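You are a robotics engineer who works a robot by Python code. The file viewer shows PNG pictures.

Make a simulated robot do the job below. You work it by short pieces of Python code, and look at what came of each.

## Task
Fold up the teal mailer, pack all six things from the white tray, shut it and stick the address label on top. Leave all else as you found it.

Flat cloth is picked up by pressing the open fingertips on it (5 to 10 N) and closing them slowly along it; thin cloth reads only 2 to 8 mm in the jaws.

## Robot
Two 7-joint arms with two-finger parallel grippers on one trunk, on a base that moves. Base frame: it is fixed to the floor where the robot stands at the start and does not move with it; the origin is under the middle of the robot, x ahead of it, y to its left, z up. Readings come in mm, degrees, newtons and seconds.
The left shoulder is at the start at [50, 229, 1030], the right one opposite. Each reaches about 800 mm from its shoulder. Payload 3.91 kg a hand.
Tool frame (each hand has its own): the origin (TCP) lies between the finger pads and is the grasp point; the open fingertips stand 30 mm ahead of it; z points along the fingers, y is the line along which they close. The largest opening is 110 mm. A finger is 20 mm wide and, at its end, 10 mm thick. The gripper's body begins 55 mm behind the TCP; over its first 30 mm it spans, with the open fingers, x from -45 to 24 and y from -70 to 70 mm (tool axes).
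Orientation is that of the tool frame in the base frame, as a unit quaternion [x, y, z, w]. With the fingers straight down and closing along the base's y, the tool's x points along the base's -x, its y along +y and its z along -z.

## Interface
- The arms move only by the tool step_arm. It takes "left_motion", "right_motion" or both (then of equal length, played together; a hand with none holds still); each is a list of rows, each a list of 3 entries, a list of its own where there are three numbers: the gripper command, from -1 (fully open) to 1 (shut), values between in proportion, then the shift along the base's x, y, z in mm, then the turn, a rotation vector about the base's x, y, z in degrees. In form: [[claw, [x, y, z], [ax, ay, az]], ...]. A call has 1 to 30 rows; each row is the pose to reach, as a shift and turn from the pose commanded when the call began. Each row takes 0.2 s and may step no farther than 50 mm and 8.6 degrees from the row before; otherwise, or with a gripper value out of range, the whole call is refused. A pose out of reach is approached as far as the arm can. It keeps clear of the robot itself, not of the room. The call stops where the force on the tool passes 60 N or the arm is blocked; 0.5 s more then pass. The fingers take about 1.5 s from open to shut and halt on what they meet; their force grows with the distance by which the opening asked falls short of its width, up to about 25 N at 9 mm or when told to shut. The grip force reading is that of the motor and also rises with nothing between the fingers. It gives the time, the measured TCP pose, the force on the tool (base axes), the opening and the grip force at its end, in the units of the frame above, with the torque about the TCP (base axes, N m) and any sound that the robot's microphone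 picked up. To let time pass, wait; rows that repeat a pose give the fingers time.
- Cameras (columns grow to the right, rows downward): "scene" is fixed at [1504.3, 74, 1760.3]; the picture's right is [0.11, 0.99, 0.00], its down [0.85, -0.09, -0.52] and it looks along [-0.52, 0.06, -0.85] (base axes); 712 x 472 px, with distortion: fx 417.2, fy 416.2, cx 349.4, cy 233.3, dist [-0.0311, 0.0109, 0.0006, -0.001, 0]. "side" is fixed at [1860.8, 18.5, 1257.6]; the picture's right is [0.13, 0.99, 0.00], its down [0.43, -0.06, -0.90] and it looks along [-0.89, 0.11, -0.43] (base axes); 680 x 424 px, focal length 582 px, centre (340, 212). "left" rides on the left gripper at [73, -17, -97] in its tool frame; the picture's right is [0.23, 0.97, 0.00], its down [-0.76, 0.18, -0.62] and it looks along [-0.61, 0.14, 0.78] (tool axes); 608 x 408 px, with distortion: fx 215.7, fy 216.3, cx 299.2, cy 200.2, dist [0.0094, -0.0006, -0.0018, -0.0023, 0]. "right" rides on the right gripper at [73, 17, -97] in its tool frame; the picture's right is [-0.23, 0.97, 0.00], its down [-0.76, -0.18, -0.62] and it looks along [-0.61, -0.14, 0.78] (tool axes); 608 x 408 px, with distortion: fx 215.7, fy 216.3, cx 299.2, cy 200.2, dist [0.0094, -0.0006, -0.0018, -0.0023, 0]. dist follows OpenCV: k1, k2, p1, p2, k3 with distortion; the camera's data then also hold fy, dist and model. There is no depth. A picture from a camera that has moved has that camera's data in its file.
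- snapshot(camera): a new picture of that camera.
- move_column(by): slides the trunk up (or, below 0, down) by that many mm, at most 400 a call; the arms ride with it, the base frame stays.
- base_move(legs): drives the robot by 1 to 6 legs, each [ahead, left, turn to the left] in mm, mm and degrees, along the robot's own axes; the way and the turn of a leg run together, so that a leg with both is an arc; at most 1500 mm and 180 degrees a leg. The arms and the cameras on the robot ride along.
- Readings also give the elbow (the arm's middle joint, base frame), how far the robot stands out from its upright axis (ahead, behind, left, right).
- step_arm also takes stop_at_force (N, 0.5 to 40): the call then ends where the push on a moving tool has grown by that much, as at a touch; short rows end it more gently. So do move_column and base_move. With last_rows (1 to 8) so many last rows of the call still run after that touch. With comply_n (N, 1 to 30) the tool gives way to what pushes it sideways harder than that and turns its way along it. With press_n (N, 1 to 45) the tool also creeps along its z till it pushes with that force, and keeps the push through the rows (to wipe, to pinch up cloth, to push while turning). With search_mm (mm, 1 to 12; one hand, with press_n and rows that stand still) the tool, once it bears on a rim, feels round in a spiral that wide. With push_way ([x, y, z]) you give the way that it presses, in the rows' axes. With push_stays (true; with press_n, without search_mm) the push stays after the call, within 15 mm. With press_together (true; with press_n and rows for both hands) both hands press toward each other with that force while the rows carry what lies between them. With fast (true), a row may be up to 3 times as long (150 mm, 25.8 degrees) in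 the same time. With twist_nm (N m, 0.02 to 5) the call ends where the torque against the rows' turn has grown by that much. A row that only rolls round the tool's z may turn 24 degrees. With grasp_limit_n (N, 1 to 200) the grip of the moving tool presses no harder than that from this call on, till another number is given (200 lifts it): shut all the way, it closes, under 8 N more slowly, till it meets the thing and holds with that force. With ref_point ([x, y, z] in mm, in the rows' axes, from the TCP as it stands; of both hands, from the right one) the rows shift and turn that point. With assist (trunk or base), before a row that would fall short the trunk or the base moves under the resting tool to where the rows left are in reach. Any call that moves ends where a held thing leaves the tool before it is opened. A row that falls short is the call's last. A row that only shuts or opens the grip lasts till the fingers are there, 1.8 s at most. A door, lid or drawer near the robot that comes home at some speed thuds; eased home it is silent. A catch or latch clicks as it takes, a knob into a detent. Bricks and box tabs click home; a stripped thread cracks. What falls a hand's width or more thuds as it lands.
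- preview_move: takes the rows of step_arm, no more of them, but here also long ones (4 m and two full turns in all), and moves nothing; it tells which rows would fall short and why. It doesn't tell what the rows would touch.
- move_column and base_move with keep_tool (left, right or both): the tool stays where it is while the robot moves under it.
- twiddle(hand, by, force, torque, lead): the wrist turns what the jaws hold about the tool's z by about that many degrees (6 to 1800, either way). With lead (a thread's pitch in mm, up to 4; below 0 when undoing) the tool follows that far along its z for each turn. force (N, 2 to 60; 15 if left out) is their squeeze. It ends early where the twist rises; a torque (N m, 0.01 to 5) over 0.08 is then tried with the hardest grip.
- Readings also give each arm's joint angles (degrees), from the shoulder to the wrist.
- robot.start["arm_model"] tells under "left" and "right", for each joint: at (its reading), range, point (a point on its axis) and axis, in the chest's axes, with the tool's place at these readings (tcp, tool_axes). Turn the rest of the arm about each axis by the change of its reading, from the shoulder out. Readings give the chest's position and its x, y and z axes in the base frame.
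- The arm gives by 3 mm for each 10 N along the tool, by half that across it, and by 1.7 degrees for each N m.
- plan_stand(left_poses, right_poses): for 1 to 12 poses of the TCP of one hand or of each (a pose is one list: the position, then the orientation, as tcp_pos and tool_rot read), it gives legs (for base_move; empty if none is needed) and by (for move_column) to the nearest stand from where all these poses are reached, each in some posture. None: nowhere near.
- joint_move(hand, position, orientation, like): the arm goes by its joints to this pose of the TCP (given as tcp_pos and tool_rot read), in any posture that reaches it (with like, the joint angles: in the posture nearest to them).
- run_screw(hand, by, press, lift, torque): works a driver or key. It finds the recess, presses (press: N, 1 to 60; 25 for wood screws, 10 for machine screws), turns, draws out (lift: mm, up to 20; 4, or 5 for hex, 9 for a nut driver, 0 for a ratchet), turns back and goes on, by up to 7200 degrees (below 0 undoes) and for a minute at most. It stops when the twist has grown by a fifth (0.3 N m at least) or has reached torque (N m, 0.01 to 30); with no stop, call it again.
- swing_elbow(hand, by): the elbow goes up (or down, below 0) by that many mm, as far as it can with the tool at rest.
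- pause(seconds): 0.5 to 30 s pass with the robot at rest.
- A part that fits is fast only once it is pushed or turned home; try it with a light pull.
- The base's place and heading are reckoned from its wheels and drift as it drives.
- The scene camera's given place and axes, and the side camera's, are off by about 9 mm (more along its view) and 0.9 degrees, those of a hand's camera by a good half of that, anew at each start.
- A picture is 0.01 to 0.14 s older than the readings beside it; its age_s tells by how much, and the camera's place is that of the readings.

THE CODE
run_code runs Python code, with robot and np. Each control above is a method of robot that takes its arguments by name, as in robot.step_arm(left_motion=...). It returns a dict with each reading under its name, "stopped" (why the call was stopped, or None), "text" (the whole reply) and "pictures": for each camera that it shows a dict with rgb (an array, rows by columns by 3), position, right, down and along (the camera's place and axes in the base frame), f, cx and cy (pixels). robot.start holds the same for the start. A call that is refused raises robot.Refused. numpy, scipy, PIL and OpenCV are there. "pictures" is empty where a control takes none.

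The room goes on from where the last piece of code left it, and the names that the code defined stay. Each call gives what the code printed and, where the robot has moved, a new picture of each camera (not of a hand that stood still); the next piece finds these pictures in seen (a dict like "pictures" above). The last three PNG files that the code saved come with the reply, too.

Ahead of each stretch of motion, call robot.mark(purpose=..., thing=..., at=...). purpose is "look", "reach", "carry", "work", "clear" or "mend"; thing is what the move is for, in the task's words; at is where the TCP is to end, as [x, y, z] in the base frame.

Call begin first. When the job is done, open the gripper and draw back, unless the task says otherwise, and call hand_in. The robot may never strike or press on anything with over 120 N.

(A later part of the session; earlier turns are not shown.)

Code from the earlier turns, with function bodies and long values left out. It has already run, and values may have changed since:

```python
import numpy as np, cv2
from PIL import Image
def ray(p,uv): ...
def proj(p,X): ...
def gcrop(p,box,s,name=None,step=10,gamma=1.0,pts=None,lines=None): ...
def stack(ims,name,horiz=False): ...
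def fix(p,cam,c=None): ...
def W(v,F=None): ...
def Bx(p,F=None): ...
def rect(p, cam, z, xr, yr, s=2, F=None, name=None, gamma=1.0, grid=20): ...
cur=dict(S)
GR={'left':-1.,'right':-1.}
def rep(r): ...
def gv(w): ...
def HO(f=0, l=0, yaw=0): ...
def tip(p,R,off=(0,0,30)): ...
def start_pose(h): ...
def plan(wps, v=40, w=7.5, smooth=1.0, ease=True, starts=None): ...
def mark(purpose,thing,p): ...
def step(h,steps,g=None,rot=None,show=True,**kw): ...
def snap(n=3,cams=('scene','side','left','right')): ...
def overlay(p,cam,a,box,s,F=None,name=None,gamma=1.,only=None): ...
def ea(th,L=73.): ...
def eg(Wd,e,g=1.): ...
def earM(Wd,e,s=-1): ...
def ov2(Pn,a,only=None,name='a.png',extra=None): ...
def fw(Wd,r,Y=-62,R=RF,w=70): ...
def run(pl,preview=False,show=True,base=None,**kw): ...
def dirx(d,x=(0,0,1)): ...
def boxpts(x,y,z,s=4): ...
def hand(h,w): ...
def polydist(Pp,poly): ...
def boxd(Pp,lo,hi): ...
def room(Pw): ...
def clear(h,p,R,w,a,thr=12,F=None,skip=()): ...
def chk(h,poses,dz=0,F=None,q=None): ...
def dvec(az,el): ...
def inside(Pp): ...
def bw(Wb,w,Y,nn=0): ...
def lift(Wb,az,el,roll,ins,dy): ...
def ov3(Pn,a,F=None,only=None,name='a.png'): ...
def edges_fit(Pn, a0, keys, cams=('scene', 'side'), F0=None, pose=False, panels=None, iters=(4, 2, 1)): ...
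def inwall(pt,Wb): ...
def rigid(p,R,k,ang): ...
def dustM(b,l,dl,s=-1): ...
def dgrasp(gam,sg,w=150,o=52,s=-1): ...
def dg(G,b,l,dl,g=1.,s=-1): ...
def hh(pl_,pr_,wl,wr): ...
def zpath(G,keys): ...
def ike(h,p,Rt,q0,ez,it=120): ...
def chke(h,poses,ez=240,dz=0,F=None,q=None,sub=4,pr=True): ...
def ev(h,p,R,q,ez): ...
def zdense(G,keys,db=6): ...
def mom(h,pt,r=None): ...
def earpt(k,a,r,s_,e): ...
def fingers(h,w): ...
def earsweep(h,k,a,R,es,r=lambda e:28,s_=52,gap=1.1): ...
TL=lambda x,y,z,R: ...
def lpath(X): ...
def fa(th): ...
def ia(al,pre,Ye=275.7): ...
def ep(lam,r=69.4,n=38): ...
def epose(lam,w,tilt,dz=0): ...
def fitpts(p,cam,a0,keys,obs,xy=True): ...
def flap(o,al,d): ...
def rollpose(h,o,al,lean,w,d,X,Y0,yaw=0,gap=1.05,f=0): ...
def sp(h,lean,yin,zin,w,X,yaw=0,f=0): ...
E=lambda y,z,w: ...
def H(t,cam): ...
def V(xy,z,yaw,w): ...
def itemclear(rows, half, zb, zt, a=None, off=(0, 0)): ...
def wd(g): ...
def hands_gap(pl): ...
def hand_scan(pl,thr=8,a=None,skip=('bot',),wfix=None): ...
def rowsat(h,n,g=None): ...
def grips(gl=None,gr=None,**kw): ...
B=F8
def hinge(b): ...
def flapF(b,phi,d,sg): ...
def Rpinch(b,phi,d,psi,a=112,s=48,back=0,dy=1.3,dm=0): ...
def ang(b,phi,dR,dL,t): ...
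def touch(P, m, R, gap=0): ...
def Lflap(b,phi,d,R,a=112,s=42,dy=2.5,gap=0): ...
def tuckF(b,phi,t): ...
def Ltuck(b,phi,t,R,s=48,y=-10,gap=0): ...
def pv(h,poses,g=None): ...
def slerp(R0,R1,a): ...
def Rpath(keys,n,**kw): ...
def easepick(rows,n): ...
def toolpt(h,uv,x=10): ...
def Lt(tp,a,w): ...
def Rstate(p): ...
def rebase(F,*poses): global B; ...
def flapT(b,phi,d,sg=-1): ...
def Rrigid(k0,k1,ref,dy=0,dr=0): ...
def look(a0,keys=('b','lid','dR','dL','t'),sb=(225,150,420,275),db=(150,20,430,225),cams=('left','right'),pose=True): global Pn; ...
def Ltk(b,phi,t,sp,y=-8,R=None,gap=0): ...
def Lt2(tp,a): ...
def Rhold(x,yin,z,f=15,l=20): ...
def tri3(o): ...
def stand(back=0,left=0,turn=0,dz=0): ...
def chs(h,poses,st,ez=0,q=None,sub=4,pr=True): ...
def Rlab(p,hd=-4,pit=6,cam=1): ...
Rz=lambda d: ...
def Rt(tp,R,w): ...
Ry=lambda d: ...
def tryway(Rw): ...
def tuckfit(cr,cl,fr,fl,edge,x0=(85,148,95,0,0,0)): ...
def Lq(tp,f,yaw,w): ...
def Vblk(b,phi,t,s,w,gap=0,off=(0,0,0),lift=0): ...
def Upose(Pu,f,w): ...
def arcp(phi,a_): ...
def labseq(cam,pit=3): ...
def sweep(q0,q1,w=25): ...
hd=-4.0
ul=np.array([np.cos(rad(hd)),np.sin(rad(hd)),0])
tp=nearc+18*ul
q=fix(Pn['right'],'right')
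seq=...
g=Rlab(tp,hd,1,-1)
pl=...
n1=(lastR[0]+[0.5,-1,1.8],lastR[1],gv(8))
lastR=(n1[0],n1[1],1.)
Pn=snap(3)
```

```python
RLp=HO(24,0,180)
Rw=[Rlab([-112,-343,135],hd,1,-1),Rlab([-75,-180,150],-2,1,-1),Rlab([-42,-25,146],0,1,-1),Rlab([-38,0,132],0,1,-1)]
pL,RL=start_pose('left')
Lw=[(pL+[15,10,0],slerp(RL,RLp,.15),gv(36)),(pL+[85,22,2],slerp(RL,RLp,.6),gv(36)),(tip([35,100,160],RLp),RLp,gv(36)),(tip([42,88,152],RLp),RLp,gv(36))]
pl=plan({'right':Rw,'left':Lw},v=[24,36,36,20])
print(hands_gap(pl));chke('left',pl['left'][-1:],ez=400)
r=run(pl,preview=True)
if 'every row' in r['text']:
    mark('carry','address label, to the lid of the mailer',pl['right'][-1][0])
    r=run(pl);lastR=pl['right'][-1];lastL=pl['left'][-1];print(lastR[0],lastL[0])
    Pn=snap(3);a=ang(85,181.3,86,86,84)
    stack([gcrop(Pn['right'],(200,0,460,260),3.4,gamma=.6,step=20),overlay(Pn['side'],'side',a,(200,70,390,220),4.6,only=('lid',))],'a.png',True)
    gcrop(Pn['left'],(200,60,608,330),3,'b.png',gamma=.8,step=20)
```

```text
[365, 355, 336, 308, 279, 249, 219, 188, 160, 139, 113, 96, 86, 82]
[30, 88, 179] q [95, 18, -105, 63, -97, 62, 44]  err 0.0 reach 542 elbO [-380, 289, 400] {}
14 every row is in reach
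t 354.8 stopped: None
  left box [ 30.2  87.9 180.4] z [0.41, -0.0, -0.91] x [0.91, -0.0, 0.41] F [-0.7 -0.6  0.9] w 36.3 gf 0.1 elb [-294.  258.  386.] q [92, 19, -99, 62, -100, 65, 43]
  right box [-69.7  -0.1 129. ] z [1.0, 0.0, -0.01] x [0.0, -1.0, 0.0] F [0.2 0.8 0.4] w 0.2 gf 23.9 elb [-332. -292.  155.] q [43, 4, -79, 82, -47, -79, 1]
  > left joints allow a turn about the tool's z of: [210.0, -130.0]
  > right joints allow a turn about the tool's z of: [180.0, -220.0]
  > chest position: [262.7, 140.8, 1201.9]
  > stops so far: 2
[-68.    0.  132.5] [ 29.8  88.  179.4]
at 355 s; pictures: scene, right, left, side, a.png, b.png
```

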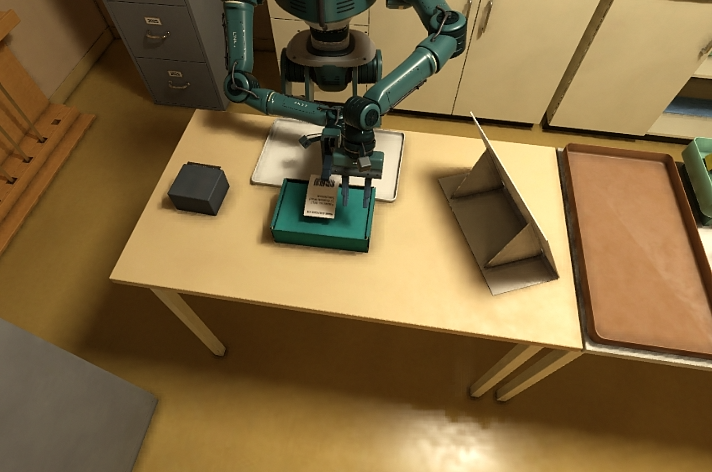

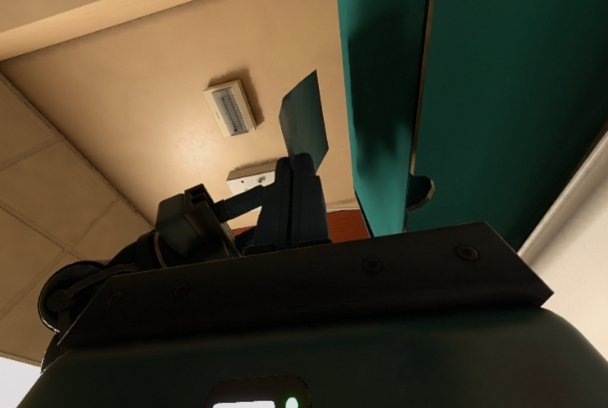

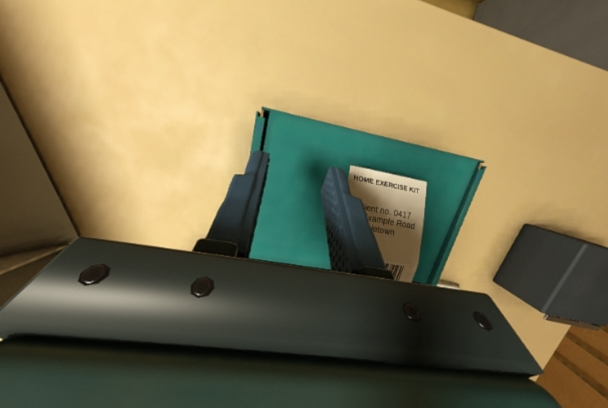

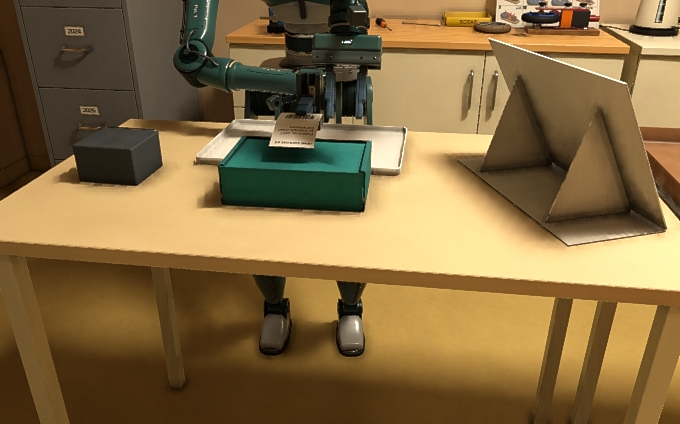

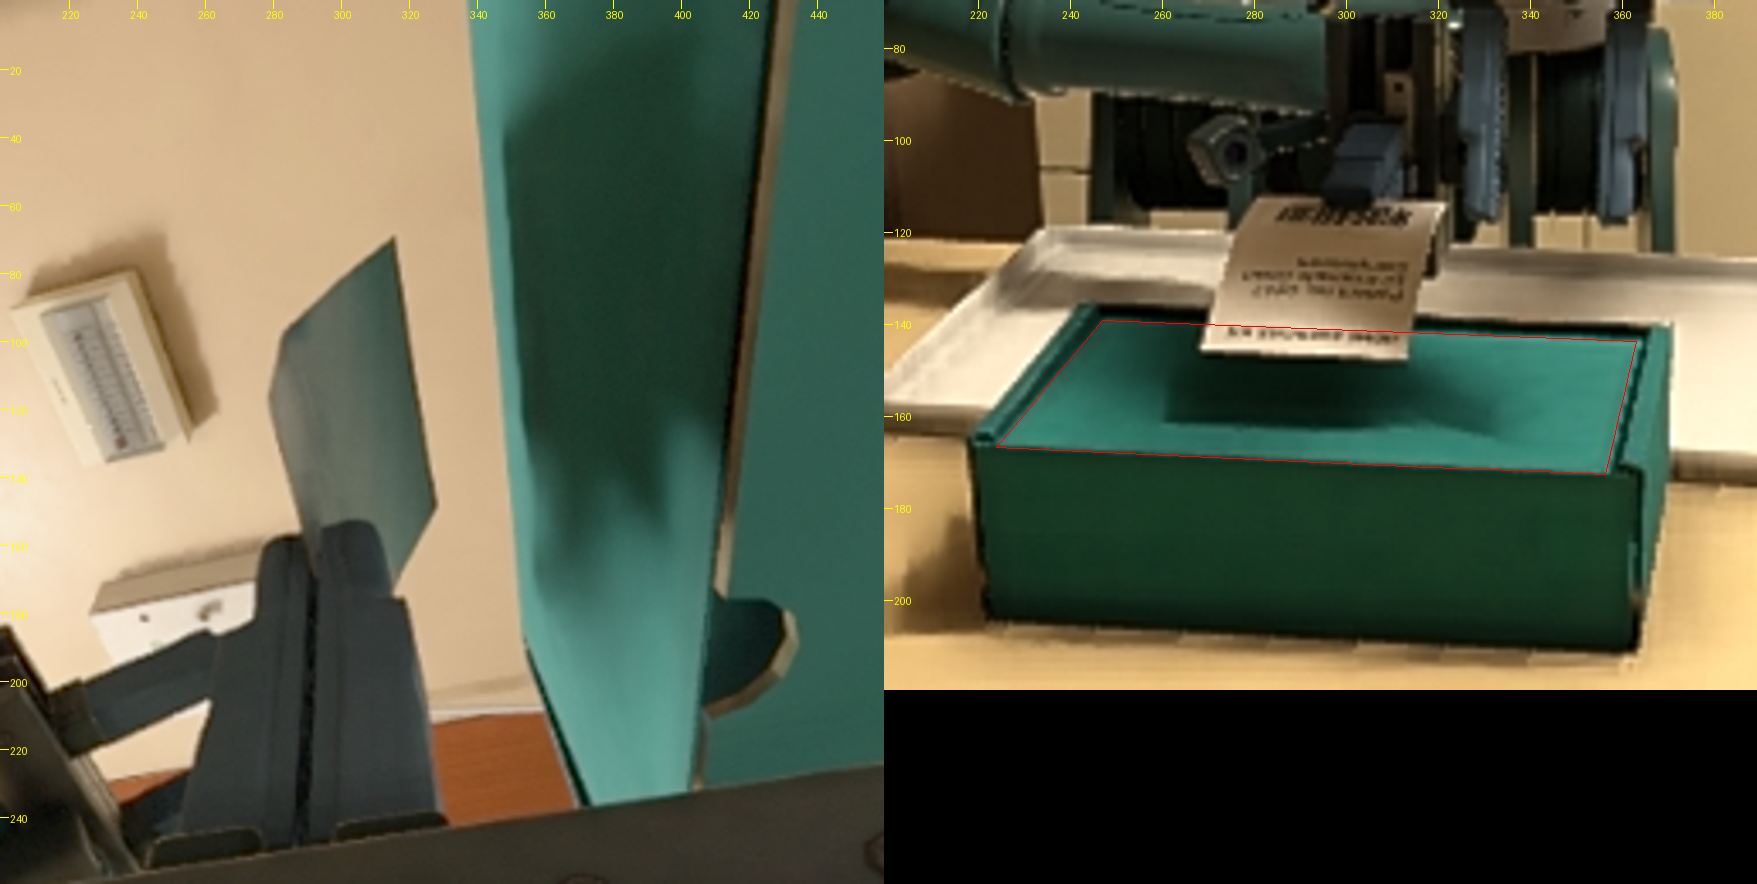

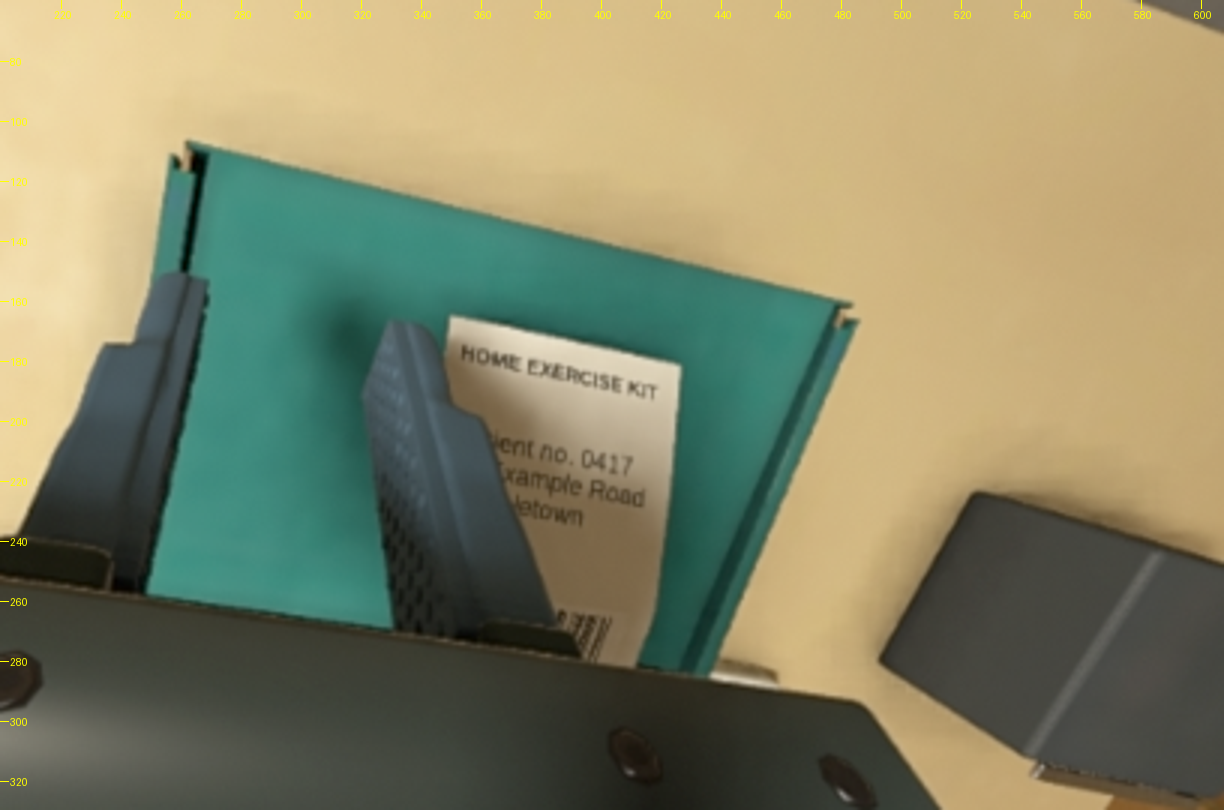

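```python
import inspect
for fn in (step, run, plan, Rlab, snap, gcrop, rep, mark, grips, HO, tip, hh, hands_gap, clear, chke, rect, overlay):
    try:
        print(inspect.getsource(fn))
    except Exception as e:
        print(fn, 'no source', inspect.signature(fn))
rep()
```

```text
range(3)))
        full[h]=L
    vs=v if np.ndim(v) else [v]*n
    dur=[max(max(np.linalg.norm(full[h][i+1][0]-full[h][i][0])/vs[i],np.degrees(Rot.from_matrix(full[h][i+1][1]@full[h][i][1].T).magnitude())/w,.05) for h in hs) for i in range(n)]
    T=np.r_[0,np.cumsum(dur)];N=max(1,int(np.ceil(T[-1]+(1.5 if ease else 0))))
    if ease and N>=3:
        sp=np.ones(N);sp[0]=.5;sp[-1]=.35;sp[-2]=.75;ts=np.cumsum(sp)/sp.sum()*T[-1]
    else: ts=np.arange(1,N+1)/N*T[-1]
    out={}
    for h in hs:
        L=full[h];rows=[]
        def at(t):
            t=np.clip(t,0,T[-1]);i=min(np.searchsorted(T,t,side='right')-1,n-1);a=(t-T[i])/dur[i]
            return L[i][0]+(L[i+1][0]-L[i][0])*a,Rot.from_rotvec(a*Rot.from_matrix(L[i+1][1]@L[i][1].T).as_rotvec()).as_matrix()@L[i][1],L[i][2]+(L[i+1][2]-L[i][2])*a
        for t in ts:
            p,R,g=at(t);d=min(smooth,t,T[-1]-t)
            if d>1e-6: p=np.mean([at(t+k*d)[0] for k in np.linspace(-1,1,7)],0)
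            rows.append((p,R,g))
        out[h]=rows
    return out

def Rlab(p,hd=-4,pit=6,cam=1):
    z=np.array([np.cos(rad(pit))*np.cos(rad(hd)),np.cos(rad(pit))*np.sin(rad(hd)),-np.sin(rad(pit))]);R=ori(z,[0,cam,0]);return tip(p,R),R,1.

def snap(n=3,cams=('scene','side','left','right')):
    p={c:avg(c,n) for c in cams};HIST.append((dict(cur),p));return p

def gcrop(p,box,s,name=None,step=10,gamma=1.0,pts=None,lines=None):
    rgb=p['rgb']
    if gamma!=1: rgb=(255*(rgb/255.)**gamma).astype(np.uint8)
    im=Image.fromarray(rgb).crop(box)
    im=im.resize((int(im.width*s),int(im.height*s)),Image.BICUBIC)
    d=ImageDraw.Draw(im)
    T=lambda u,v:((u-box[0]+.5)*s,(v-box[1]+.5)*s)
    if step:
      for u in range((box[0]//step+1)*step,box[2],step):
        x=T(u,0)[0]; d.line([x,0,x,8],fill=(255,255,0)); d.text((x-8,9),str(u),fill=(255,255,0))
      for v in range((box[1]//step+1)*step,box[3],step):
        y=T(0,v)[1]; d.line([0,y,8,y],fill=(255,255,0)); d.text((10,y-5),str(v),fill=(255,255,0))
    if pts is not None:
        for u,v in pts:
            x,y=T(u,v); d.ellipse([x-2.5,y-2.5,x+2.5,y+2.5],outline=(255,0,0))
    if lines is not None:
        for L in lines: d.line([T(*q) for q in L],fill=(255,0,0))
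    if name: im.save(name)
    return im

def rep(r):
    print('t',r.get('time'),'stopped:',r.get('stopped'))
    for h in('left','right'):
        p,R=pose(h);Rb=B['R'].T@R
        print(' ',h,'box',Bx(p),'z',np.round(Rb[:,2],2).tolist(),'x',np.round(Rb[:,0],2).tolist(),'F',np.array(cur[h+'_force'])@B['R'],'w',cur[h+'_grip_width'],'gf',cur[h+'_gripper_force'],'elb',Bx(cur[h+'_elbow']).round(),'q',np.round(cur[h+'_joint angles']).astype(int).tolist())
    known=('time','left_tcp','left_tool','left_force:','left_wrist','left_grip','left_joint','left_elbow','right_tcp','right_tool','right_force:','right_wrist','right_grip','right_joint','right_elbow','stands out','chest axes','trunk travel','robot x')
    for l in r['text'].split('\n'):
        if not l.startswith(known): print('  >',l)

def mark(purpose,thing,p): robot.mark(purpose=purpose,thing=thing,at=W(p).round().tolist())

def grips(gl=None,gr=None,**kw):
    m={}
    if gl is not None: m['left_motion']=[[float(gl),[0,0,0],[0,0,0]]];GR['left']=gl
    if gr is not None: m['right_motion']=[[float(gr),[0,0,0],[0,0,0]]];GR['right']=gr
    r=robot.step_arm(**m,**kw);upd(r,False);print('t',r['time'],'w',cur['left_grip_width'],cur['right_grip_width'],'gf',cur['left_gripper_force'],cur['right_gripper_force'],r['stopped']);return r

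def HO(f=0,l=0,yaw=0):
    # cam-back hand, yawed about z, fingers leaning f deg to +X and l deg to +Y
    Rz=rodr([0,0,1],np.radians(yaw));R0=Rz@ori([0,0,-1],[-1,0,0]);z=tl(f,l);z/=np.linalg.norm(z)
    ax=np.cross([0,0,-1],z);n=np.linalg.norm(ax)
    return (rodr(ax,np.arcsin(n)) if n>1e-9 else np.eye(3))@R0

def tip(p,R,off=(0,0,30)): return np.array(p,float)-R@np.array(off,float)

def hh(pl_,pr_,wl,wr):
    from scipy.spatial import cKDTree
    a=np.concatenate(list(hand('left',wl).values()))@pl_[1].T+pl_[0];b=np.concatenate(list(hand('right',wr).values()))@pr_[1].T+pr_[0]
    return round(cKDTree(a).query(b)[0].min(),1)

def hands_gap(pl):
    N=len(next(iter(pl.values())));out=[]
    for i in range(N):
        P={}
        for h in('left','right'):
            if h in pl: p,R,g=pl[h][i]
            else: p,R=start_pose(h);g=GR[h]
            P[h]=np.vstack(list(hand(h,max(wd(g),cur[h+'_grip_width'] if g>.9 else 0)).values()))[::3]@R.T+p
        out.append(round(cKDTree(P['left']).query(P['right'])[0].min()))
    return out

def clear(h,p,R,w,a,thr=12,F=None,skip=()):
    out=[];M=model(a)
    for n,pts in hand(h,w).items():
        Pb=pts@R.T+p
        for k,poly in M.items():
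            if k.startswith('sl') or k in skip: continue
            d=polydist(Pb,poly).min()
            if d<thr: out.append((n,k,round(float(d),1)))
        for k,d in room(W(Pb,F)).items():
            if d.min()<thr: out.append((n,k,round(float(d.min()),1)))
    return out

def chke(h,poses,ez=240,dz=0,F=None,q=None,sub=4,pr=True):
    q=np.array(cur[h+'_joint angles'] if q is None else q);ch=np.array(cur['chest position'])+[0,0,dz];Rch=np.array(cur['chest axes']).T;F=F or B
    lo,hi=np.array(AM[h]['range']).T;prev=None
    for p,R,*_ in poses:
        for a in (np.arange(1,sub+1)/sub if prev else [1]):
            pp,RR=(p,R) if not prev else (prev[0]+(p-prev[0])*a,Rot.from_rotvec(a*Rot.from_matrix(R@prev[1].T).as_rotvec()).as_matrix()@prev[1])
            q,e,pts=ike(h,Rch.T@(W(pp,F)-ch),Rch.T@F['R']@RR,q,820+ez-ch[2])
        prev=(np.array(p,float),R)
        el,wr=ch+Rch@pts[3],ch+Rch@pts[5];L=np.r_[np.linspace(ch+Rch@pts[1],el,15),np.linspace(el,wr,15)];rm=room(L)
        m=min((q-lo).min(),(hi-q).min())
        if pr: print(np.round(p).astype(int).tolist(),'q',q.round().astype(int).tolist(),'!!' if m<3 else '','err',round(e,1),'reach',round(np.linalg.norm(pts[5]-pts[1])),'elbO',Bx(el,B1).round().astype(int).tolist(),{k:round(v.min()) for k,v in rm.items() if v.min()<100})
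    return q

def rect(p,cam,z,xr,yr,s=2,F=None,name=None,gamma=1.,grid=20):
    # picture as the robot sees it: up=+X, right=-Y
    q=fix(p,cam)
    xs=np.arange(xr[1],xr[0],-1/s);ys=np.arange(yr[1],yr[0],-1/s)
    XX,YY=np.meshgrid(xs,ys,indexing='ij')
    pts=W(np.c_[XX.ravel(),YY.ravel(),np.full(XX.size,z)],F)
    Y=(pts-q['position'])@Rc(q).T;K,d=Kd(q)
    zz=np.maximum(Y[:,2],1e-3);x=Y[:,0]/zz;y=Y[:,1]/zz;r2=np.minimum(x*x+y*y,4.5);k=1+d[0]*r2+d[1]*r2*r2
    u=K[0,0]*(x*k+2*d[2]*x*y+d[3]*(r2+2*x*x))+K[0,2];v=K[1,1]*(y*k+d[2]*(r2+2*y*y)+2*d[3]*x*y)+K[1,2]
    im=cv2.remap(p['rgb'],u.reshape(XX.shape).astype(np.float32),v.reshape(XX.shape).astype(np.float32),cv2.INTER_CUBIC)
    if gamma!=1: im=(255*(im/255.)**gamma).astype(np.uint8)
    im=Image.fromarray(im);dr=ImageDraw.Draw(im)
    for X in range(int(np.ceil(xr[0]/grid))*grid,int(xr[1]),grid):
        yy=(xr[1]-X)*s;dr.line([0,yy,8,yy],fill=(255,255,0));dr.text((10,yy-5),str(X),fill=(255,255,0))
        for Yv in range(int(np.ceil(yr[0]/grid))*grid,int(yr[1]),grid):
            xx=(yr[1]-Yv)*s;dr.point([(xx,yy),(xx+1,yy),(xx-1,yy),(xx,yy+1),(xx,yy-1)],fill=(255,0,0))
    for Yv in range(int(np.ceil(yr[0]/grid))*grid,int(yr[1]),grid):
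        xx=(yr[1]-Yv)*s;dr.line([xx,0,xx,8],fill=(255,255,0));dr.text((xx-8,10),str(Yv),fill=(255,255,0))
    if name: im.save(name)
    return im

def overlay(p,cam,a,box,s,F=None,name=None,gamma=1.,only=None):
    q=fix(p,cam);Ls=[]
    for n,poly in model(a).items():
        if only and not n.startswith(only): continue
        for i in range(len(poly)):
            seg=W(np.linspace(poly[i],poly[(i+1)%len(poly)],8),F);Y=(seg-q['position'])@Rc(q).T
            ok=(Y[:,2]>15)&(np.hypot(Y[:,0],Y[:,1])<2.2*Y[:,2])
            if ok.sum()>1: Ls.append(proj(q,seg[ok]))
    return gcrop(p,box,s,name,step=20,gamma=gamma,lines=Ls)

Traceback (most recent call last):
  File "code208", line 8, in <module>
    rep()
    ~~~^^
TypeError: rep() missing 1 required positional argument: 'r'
at 355 s; pictures: none, as the robot has not moved
```

```python
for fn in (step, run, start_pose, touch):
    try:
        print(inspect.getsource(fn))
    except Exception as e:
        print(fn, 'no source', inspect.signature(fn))
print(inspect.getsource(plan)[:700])
p=snap(3)
for c in p: print(c,p[c]['rgb'].shape)
Image.fromarray(p['left']['rgb']).resize((1216,816),Image.BICUBIC).save('l.png')
Image.fromarray(p['right']['rgb']).resize((1216,816),Image.BICUBIC).save('r.png')
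c1=proj(fix(p['scene'],'scene'),W(np.array([[0,0,80.]])))[0];c2=proj(fix(p['side'],'side'),W(np.array([[0,0,80.]])))[0]
print(c1,c2)
a=gcrop(p['scene'],(int(c1[0]-80),int(c1[1]-80),int(c1[0]+80),int(c1[1]+50)),5,step=20)
b=gcrop(p['side'],(int(c2[0]-80),int(c2[1]-80),int(c2[0]+80),int(c2[1]+50)),5,step=20)
stack([a,b],'s.png',True)
```

```text
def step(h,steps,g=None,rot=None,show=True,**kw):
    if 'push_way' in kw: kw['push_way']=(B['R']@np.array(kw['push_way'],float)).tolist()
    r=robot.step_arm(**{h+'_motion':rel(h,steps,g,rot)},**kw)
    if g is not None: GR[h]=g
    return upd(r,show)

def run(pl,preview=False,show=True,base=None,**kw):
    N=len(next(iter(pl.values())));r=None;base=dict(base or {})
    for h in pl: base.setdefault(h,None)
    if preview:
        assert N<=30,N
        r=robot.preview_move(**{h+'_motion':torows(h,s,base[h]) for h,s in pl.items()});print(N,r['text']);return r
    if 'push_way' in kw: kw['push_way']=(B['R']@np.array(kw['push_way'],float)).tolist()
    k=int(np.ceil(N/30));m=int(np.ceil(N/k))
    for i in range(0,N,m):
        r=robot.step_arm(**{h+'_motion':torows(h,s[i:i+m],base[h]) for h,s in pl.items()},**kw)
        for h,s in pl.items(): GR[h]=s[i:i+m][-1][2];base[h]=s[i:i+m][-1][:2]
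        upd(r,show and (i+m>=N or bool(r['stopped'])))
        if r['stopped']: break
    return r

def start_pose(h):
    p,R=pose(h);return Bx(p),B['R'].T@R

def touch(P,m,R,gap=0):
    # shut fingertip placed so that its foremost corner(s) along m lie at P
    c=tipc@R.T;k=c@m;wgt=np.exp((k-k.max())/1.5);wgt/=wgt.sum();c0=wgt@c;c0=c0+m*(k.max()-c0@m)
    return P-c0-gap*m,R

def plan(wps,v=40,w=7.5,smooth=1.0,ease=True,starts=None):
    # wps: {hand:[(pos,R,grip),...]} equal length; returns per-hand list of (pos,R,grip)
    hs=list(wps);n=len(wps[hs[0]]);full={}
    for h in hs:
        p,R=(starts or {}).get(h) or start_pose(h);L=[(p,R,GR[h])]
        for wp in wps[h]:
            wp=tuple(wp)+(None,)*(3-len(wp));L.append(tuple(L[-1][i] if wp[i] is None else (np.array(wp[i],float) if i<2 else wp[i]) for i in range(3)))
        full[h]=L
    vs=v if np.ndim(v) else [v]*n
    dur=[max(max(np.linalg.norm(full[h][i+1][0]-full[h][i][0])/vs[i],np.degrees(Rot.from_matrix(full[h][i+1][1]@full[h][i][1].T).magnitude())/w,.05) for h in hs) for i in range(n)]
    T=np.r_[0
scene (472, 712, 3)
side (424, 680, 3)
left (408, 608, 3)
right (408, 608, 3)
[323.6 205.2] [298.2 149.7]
at 355 s; pictures: l.png, r.png, s.png
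```

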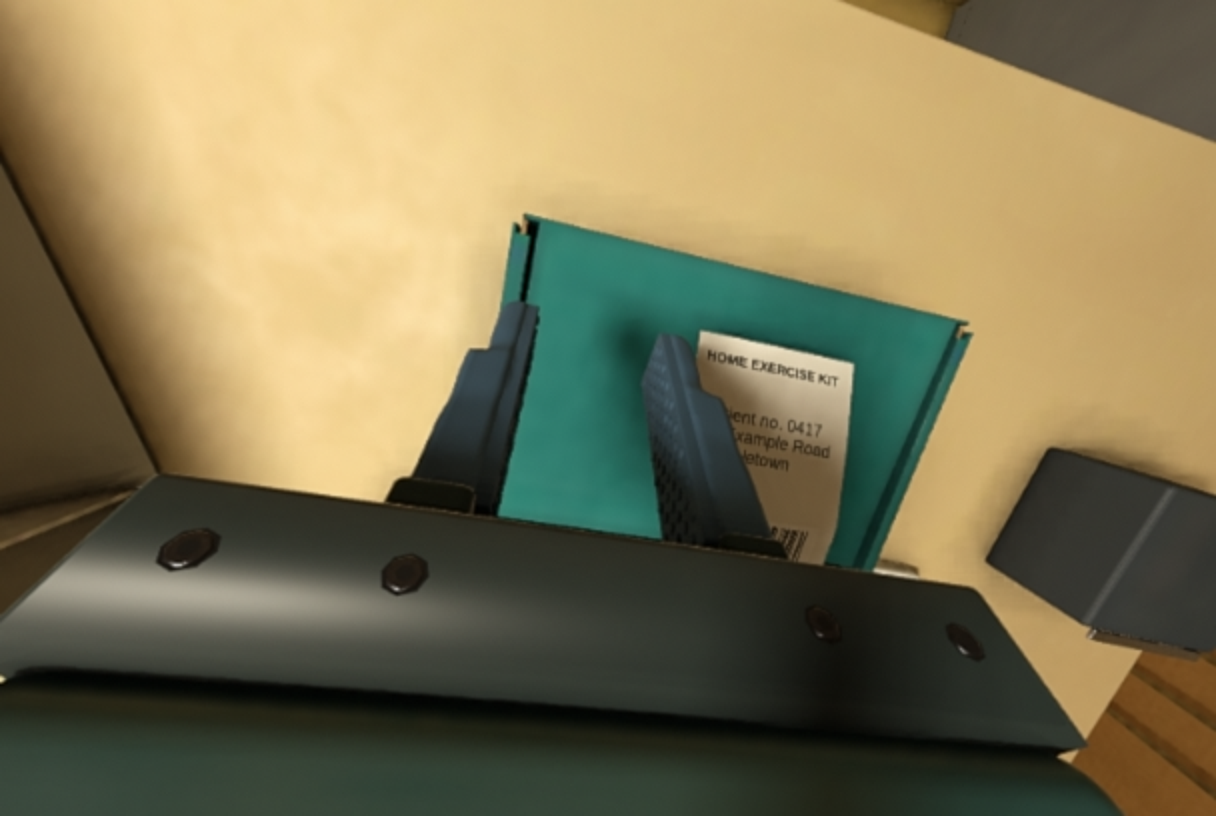

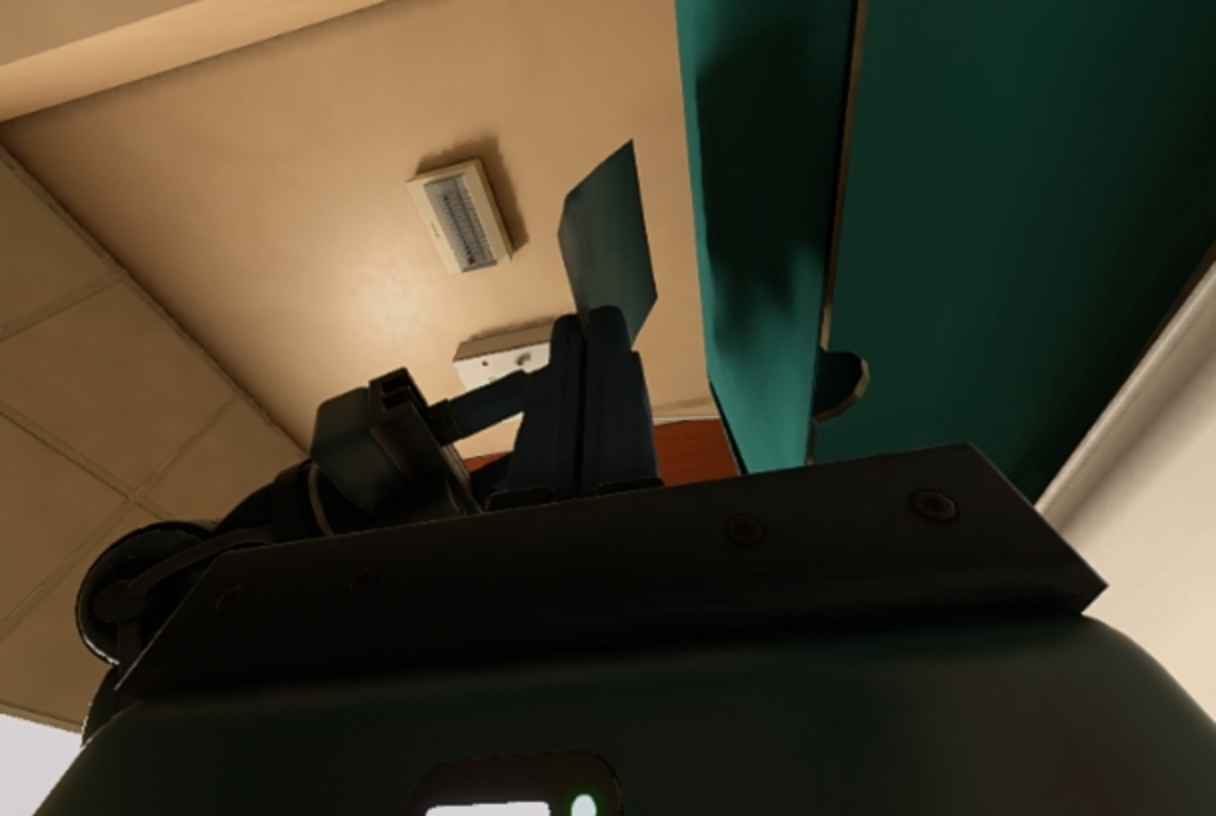

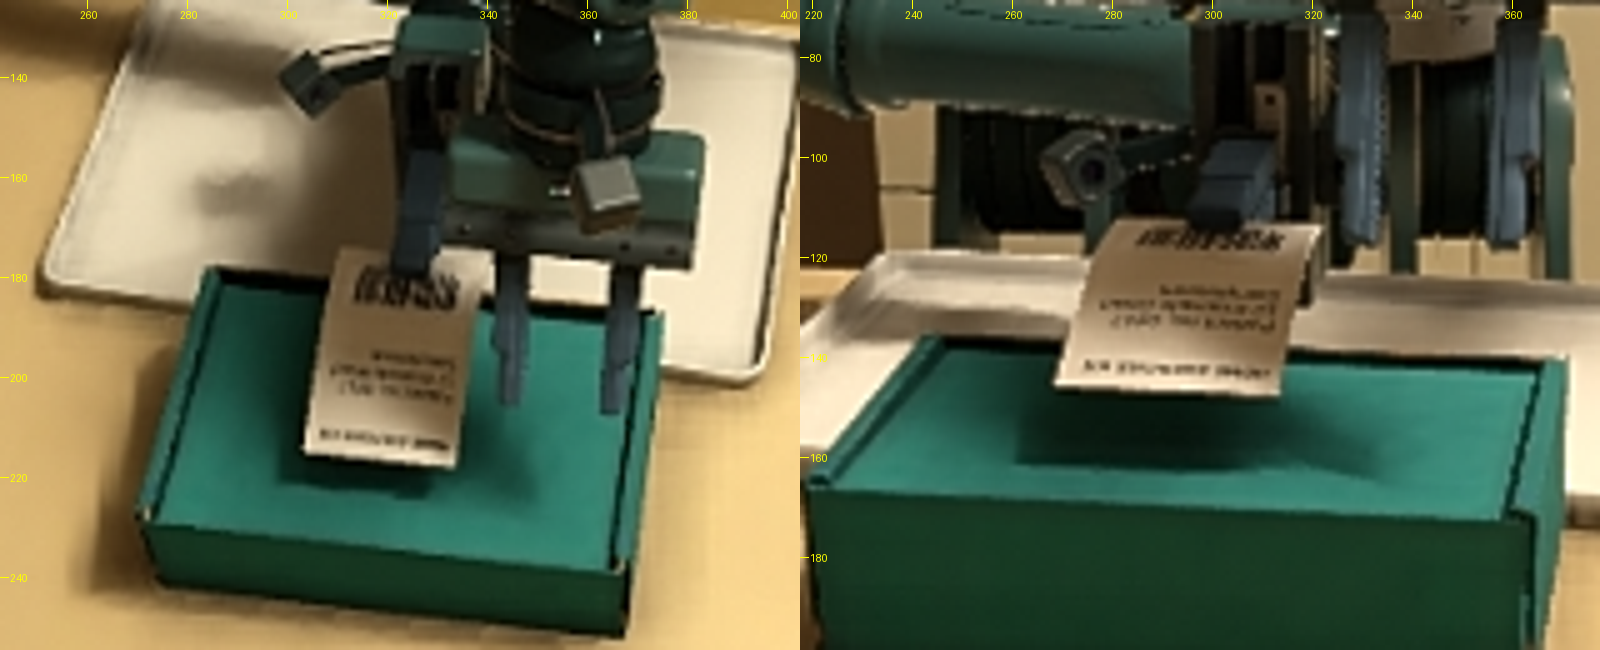

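```python
print(start_pose('right'),start_pose('left'),GR,cur['left_grip_width'])
pR0,RR0=start_pose('right');print('tip',pR0+RR0@[0,0,30])
gL=GR['left']
wR=[Rlab([-26,1,108],0,1,-1),Rlab([-30.5,1,90],0,8,-1)]
wL=[(tip([45,40,135],RLp),RLp,gL),(tip([46,7,100],RLp),RLp,gL)]
pl=plan({'right':wR,'left':wL},v=[14,10],w=3)
print(len(pl['right']),hands_gap(pl))
for a,b in zip(pl['right'],pl['left']): print((a[0]+a[1]@[0,0,30]).round(1),(b[0]+b[1]@[0,0,30]).round(1))
Ash=ang(85,181.3,86,86,84)
print(clear('right',wR[1][0],wR[1][1],0.2,Ash,thr=20))
print(clear('left',wL[1][0],wL[1][1],36,Ash,thr=30))
run(pl,preview=True)
chke('left',wL);chke('right',wR,ez=155)
```

```text
(array([-69.7,  -0.1, 129. ]), array([[ 0., -0.,  1.],
       [-1., -0.,  0.],
       [ 0., -1., -0.]])) (array([ 30.2,  87.9, 180.4]), array([[ 0.9, -0. ,  0.4],
       [-0. , -1. , -0. ],
       [ 0.4,  0. , -0.9]])) {'left': np.float64(0.34545454545454546), 'right': np.float64(1.0)} 36.3
tip [-39.7  -0.1 128.6]
10 [81, 73, 67, 63, 61, 60, 60, 59, 57, 56]
[-37.8   0.  125.9] [ 42.8  81.4 150.6]
[-34.2   0.3 120.3] [ 43.5  68.5 145.7]
[-30.5   0.6 114.7] [ 44.2  55.6 140.9]
[-27.7   0.9 109.7] [ 44.8  44.  135.6]
[-26.8   1.  105.2] [ 45.1  34.9 129.3]
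[-27.6   1.  101.4] [ 45.4  27.9 122.2]
[-28.5   1.   97.7] [ 45.6  21.2 115. ]
[-29.4   1.   94. ] [ 45.8  14.4 107.9]
[-30.2   1.   91.3] [ 45.9   9.4 102.5]
[-30.5   1.   90. ] [ 46.   7. 100.]
[('fp', 'f', 7.8), ('fp', 'lid', 5.2), ('fp', 't', 8.2), ('fm', 'lid', 16.3), ('rail', 'tray', 16.4)]
[('fp', 'lid', 20.6), ('fm', 'lid', 20.6)]
10 every row is in reach
[33, 40, 162] q [60, -3, -29, 58, -164, 90, 22] !! err 0.0 reach 554 elbO [-402, 182, 240] {}
[34, 7, 127] q [60, -6, -36, 52, -162, 84, 27] !! err 0.0 reach 566 elbO [-403, 169, 240] {}
[-56, 1, 109] q [42, 3, -79, 76, -48, -75, 5]  err 0.0 reach 506 elbO [-450, -247, 155] {'tray': 86}
[-60, 1, 94] q [42, 3, -78, 78, -41, -76, 2]  err 0.0 reach 500 elbO [-450, -249, 155] {'tray': 95}
at 355 s; pictures: scene, side
```

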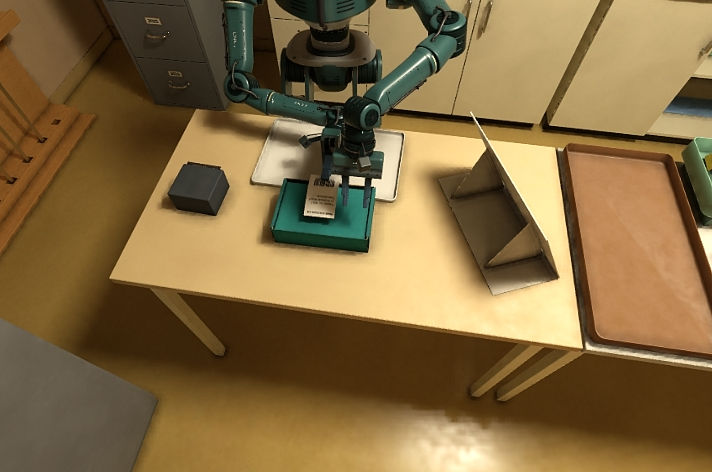

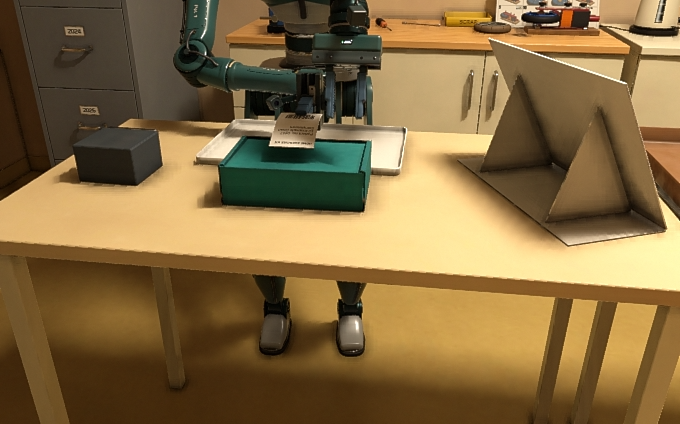

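```python
mark('carry','address label',wR[1][0])
r=run(pl)
p=snap(3)
def views(p,gl=1.0):
    Image.fromarray(p['left']['rgb']).resize((1216,816),Image.BICUBIC).save('l.png')
    Image.fromarray((255*(p['right']['rgb']/255.)**.6).astype(np.uint8)).resize((1216,816),Image.BICUBIC).save('r.png')
    a=gcrop(p['scene'],(int(c1[0]-80),int(c1[1]-80),int(c1[0]+80),int(c1[1]+50)),5,step=20)
    b=gcrop(p['side'],(int(c2[0]-100),int(c2[1]-60),int(c2[0]+90),int(c2[1]+70)),5,step=20)
    stack([a,b],'s.png',True)
views(p)
```

```text
t 357.3 stopped: None
  left box [ 33.5   7.5 127.6] z [0.41, 0.0, -0.91] x [0.91, 0.0, 0.41] F [-0.5 -0.1 -0.1] w 36.3 gf 0.2 elb [-276.  189.  360.] q [86, 6, -101, 52, -104, 62, 48]
  right box [-58.1   1.7  95.4] z [0.99, 0.01, -0.15] x [0.01, -1.0, -0.0] F [ 0.3 -0.2  0.1] w 0.2 gf 24.3 elb [-333. -288.  150.] q [42, 3, -77, 78, -41, -75, 1]
  > left joints allow a turn about the tool's z of: [220.0, -130.0]
  > right joints allow a turn about the tool's z of: [150.0, -220.0]
  > chest position: [262.6, 140.8, 1201.9]
  > stops so far: 2
at 357 s; pictures: scene, right, left, side, l.png, r.png, s.png
```

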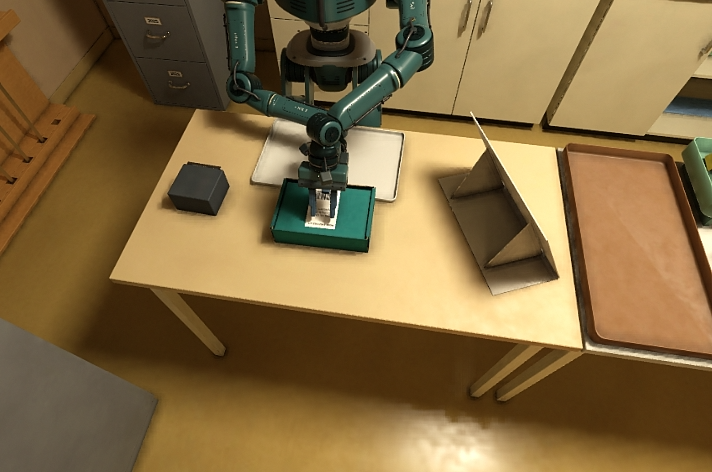

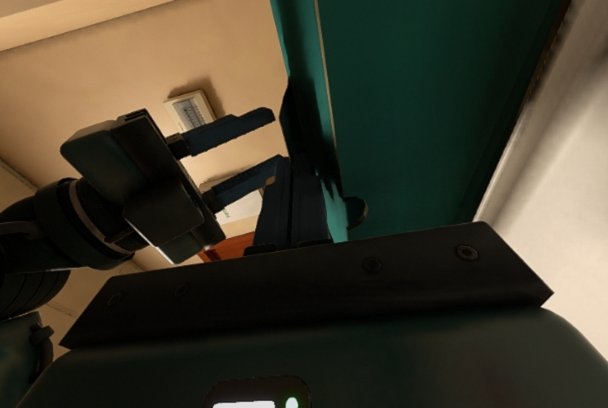

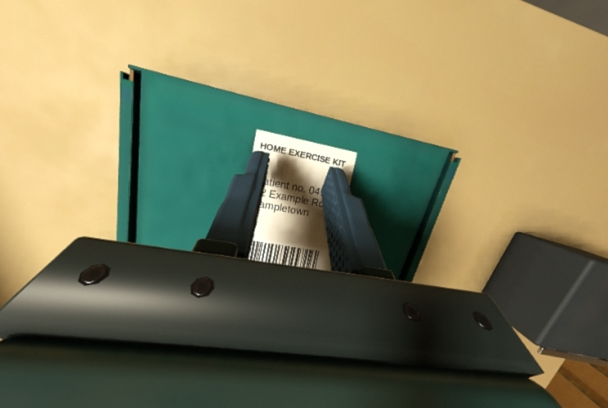

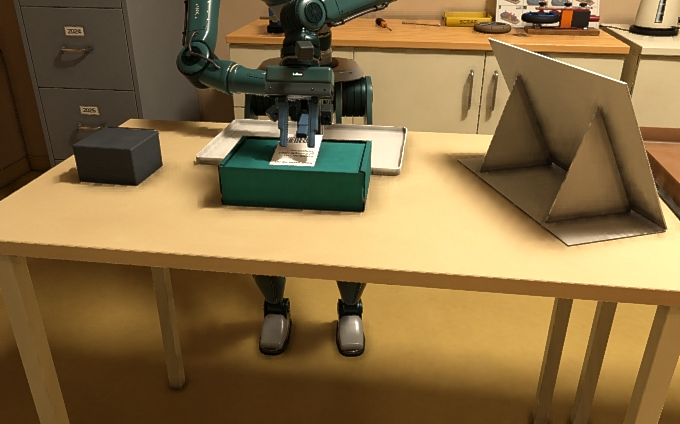

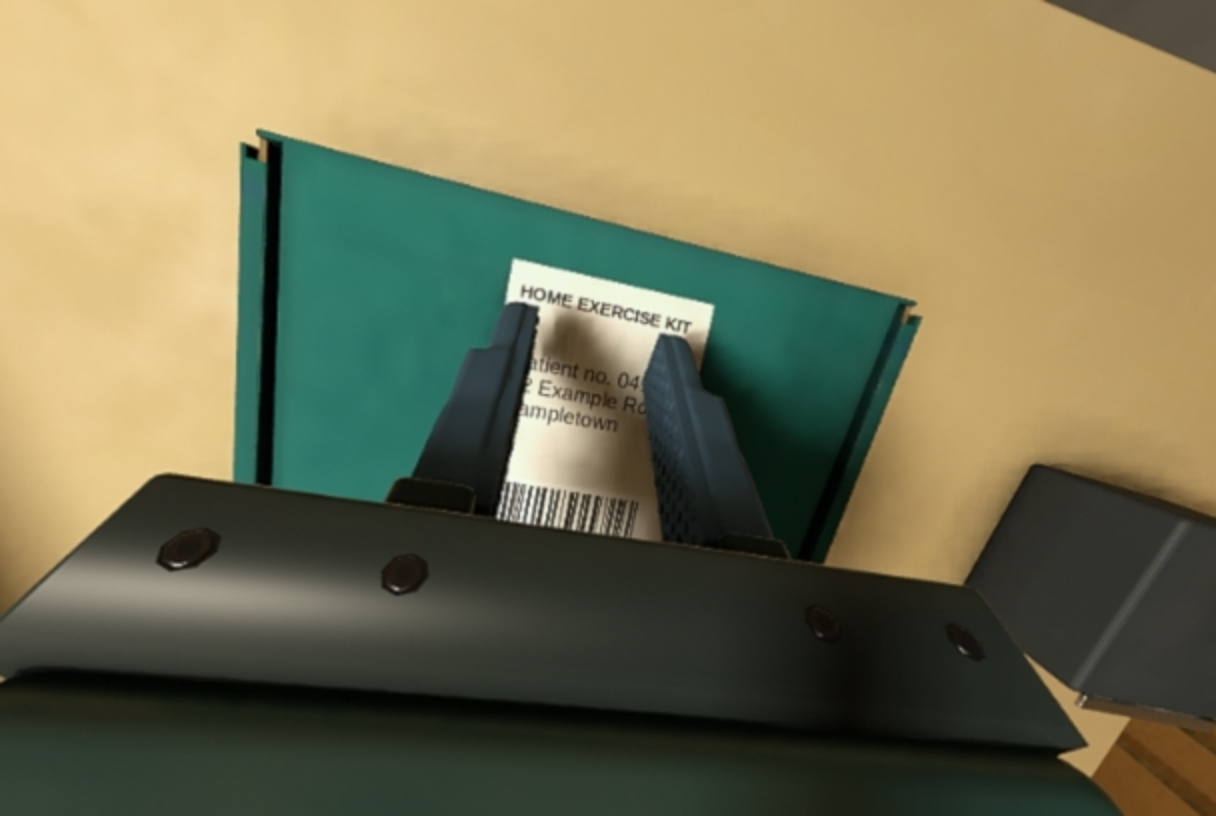

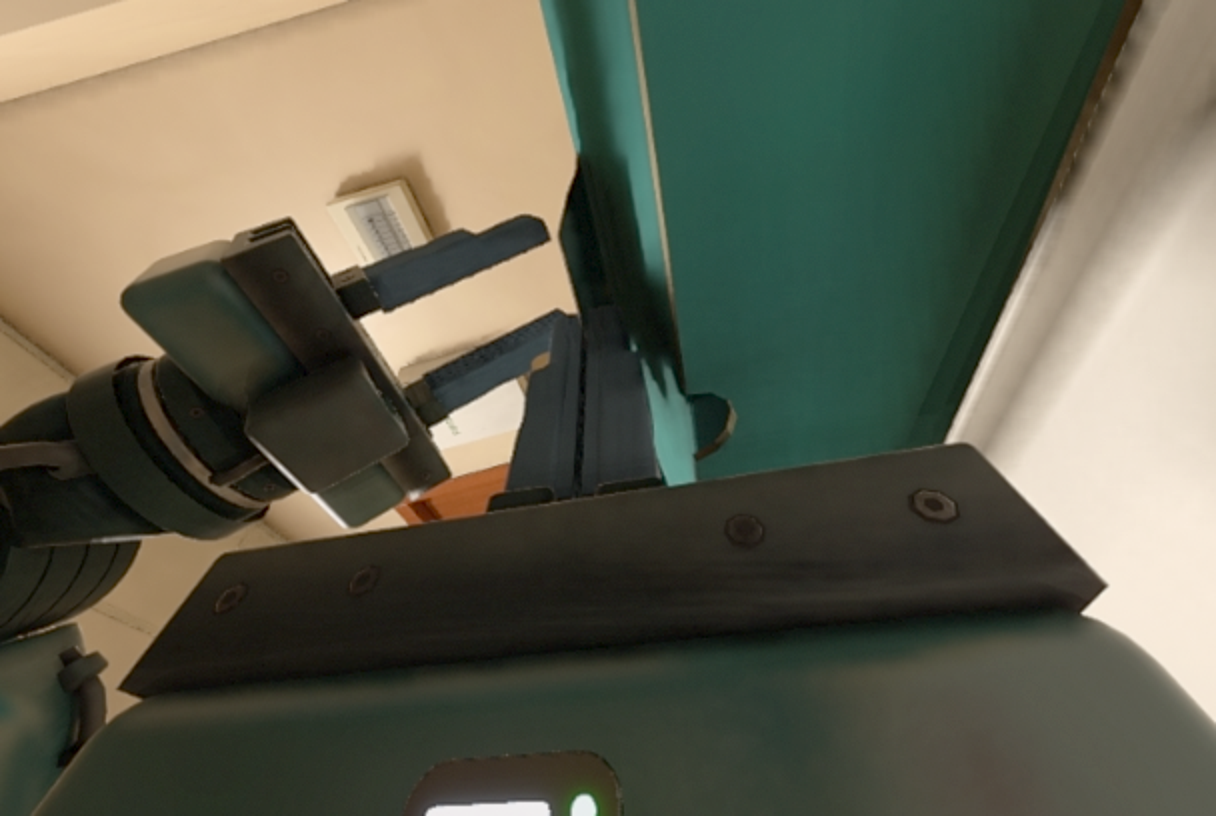

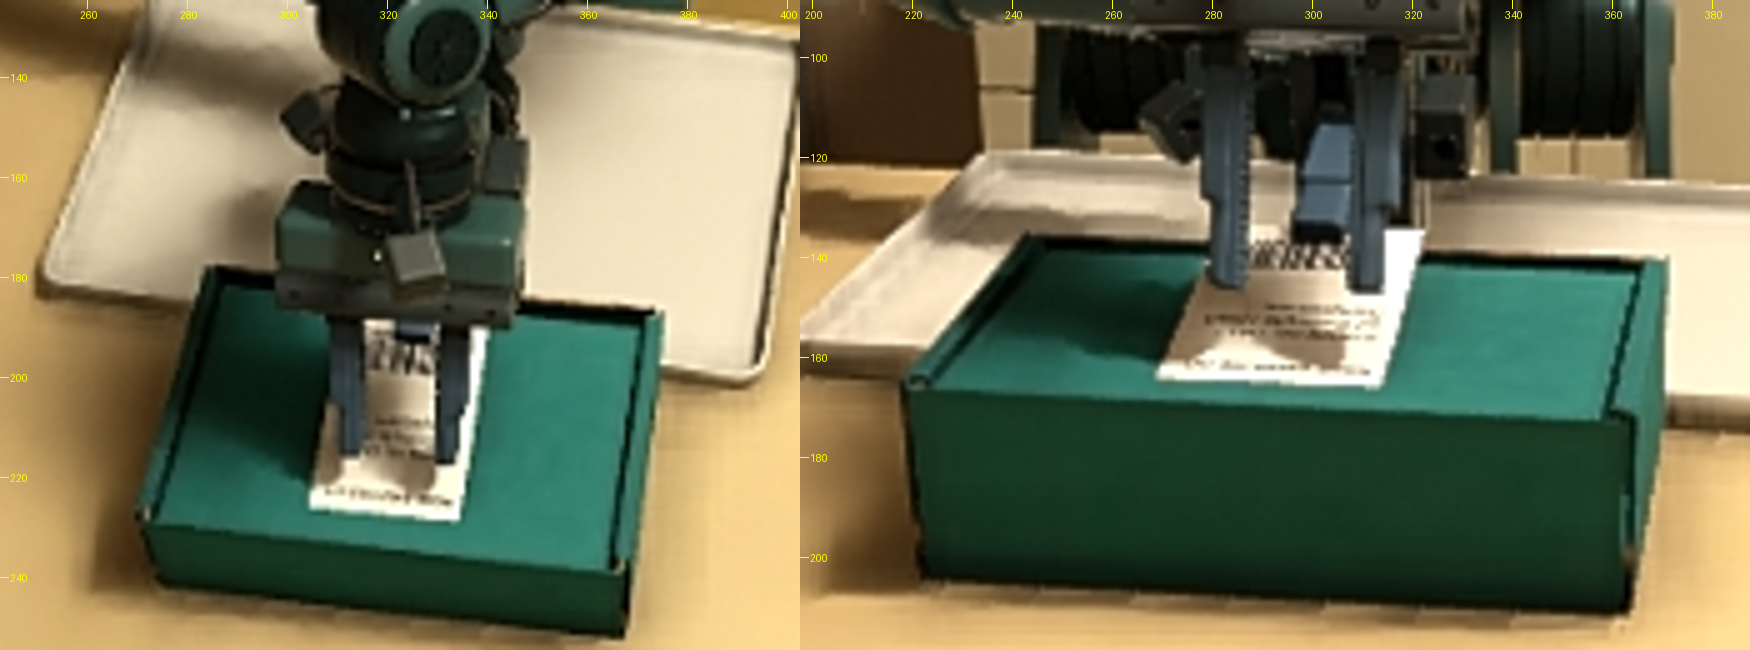

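```python
a=rect(p['left'],'left',76,(-60,110),(-135,135),s=4,grid=20)
b=rect(p['scene'],'scene',76,(-100,110),(-135,135),s=4,grid=20)
a.save('a.png');b.save('b.png')
gcrop(p['right'],(230,40,380,240),6,'c.png',step=20,gamma=.5)
```

```text
at 357 s; pictures: a.png, b.png, c.png
```

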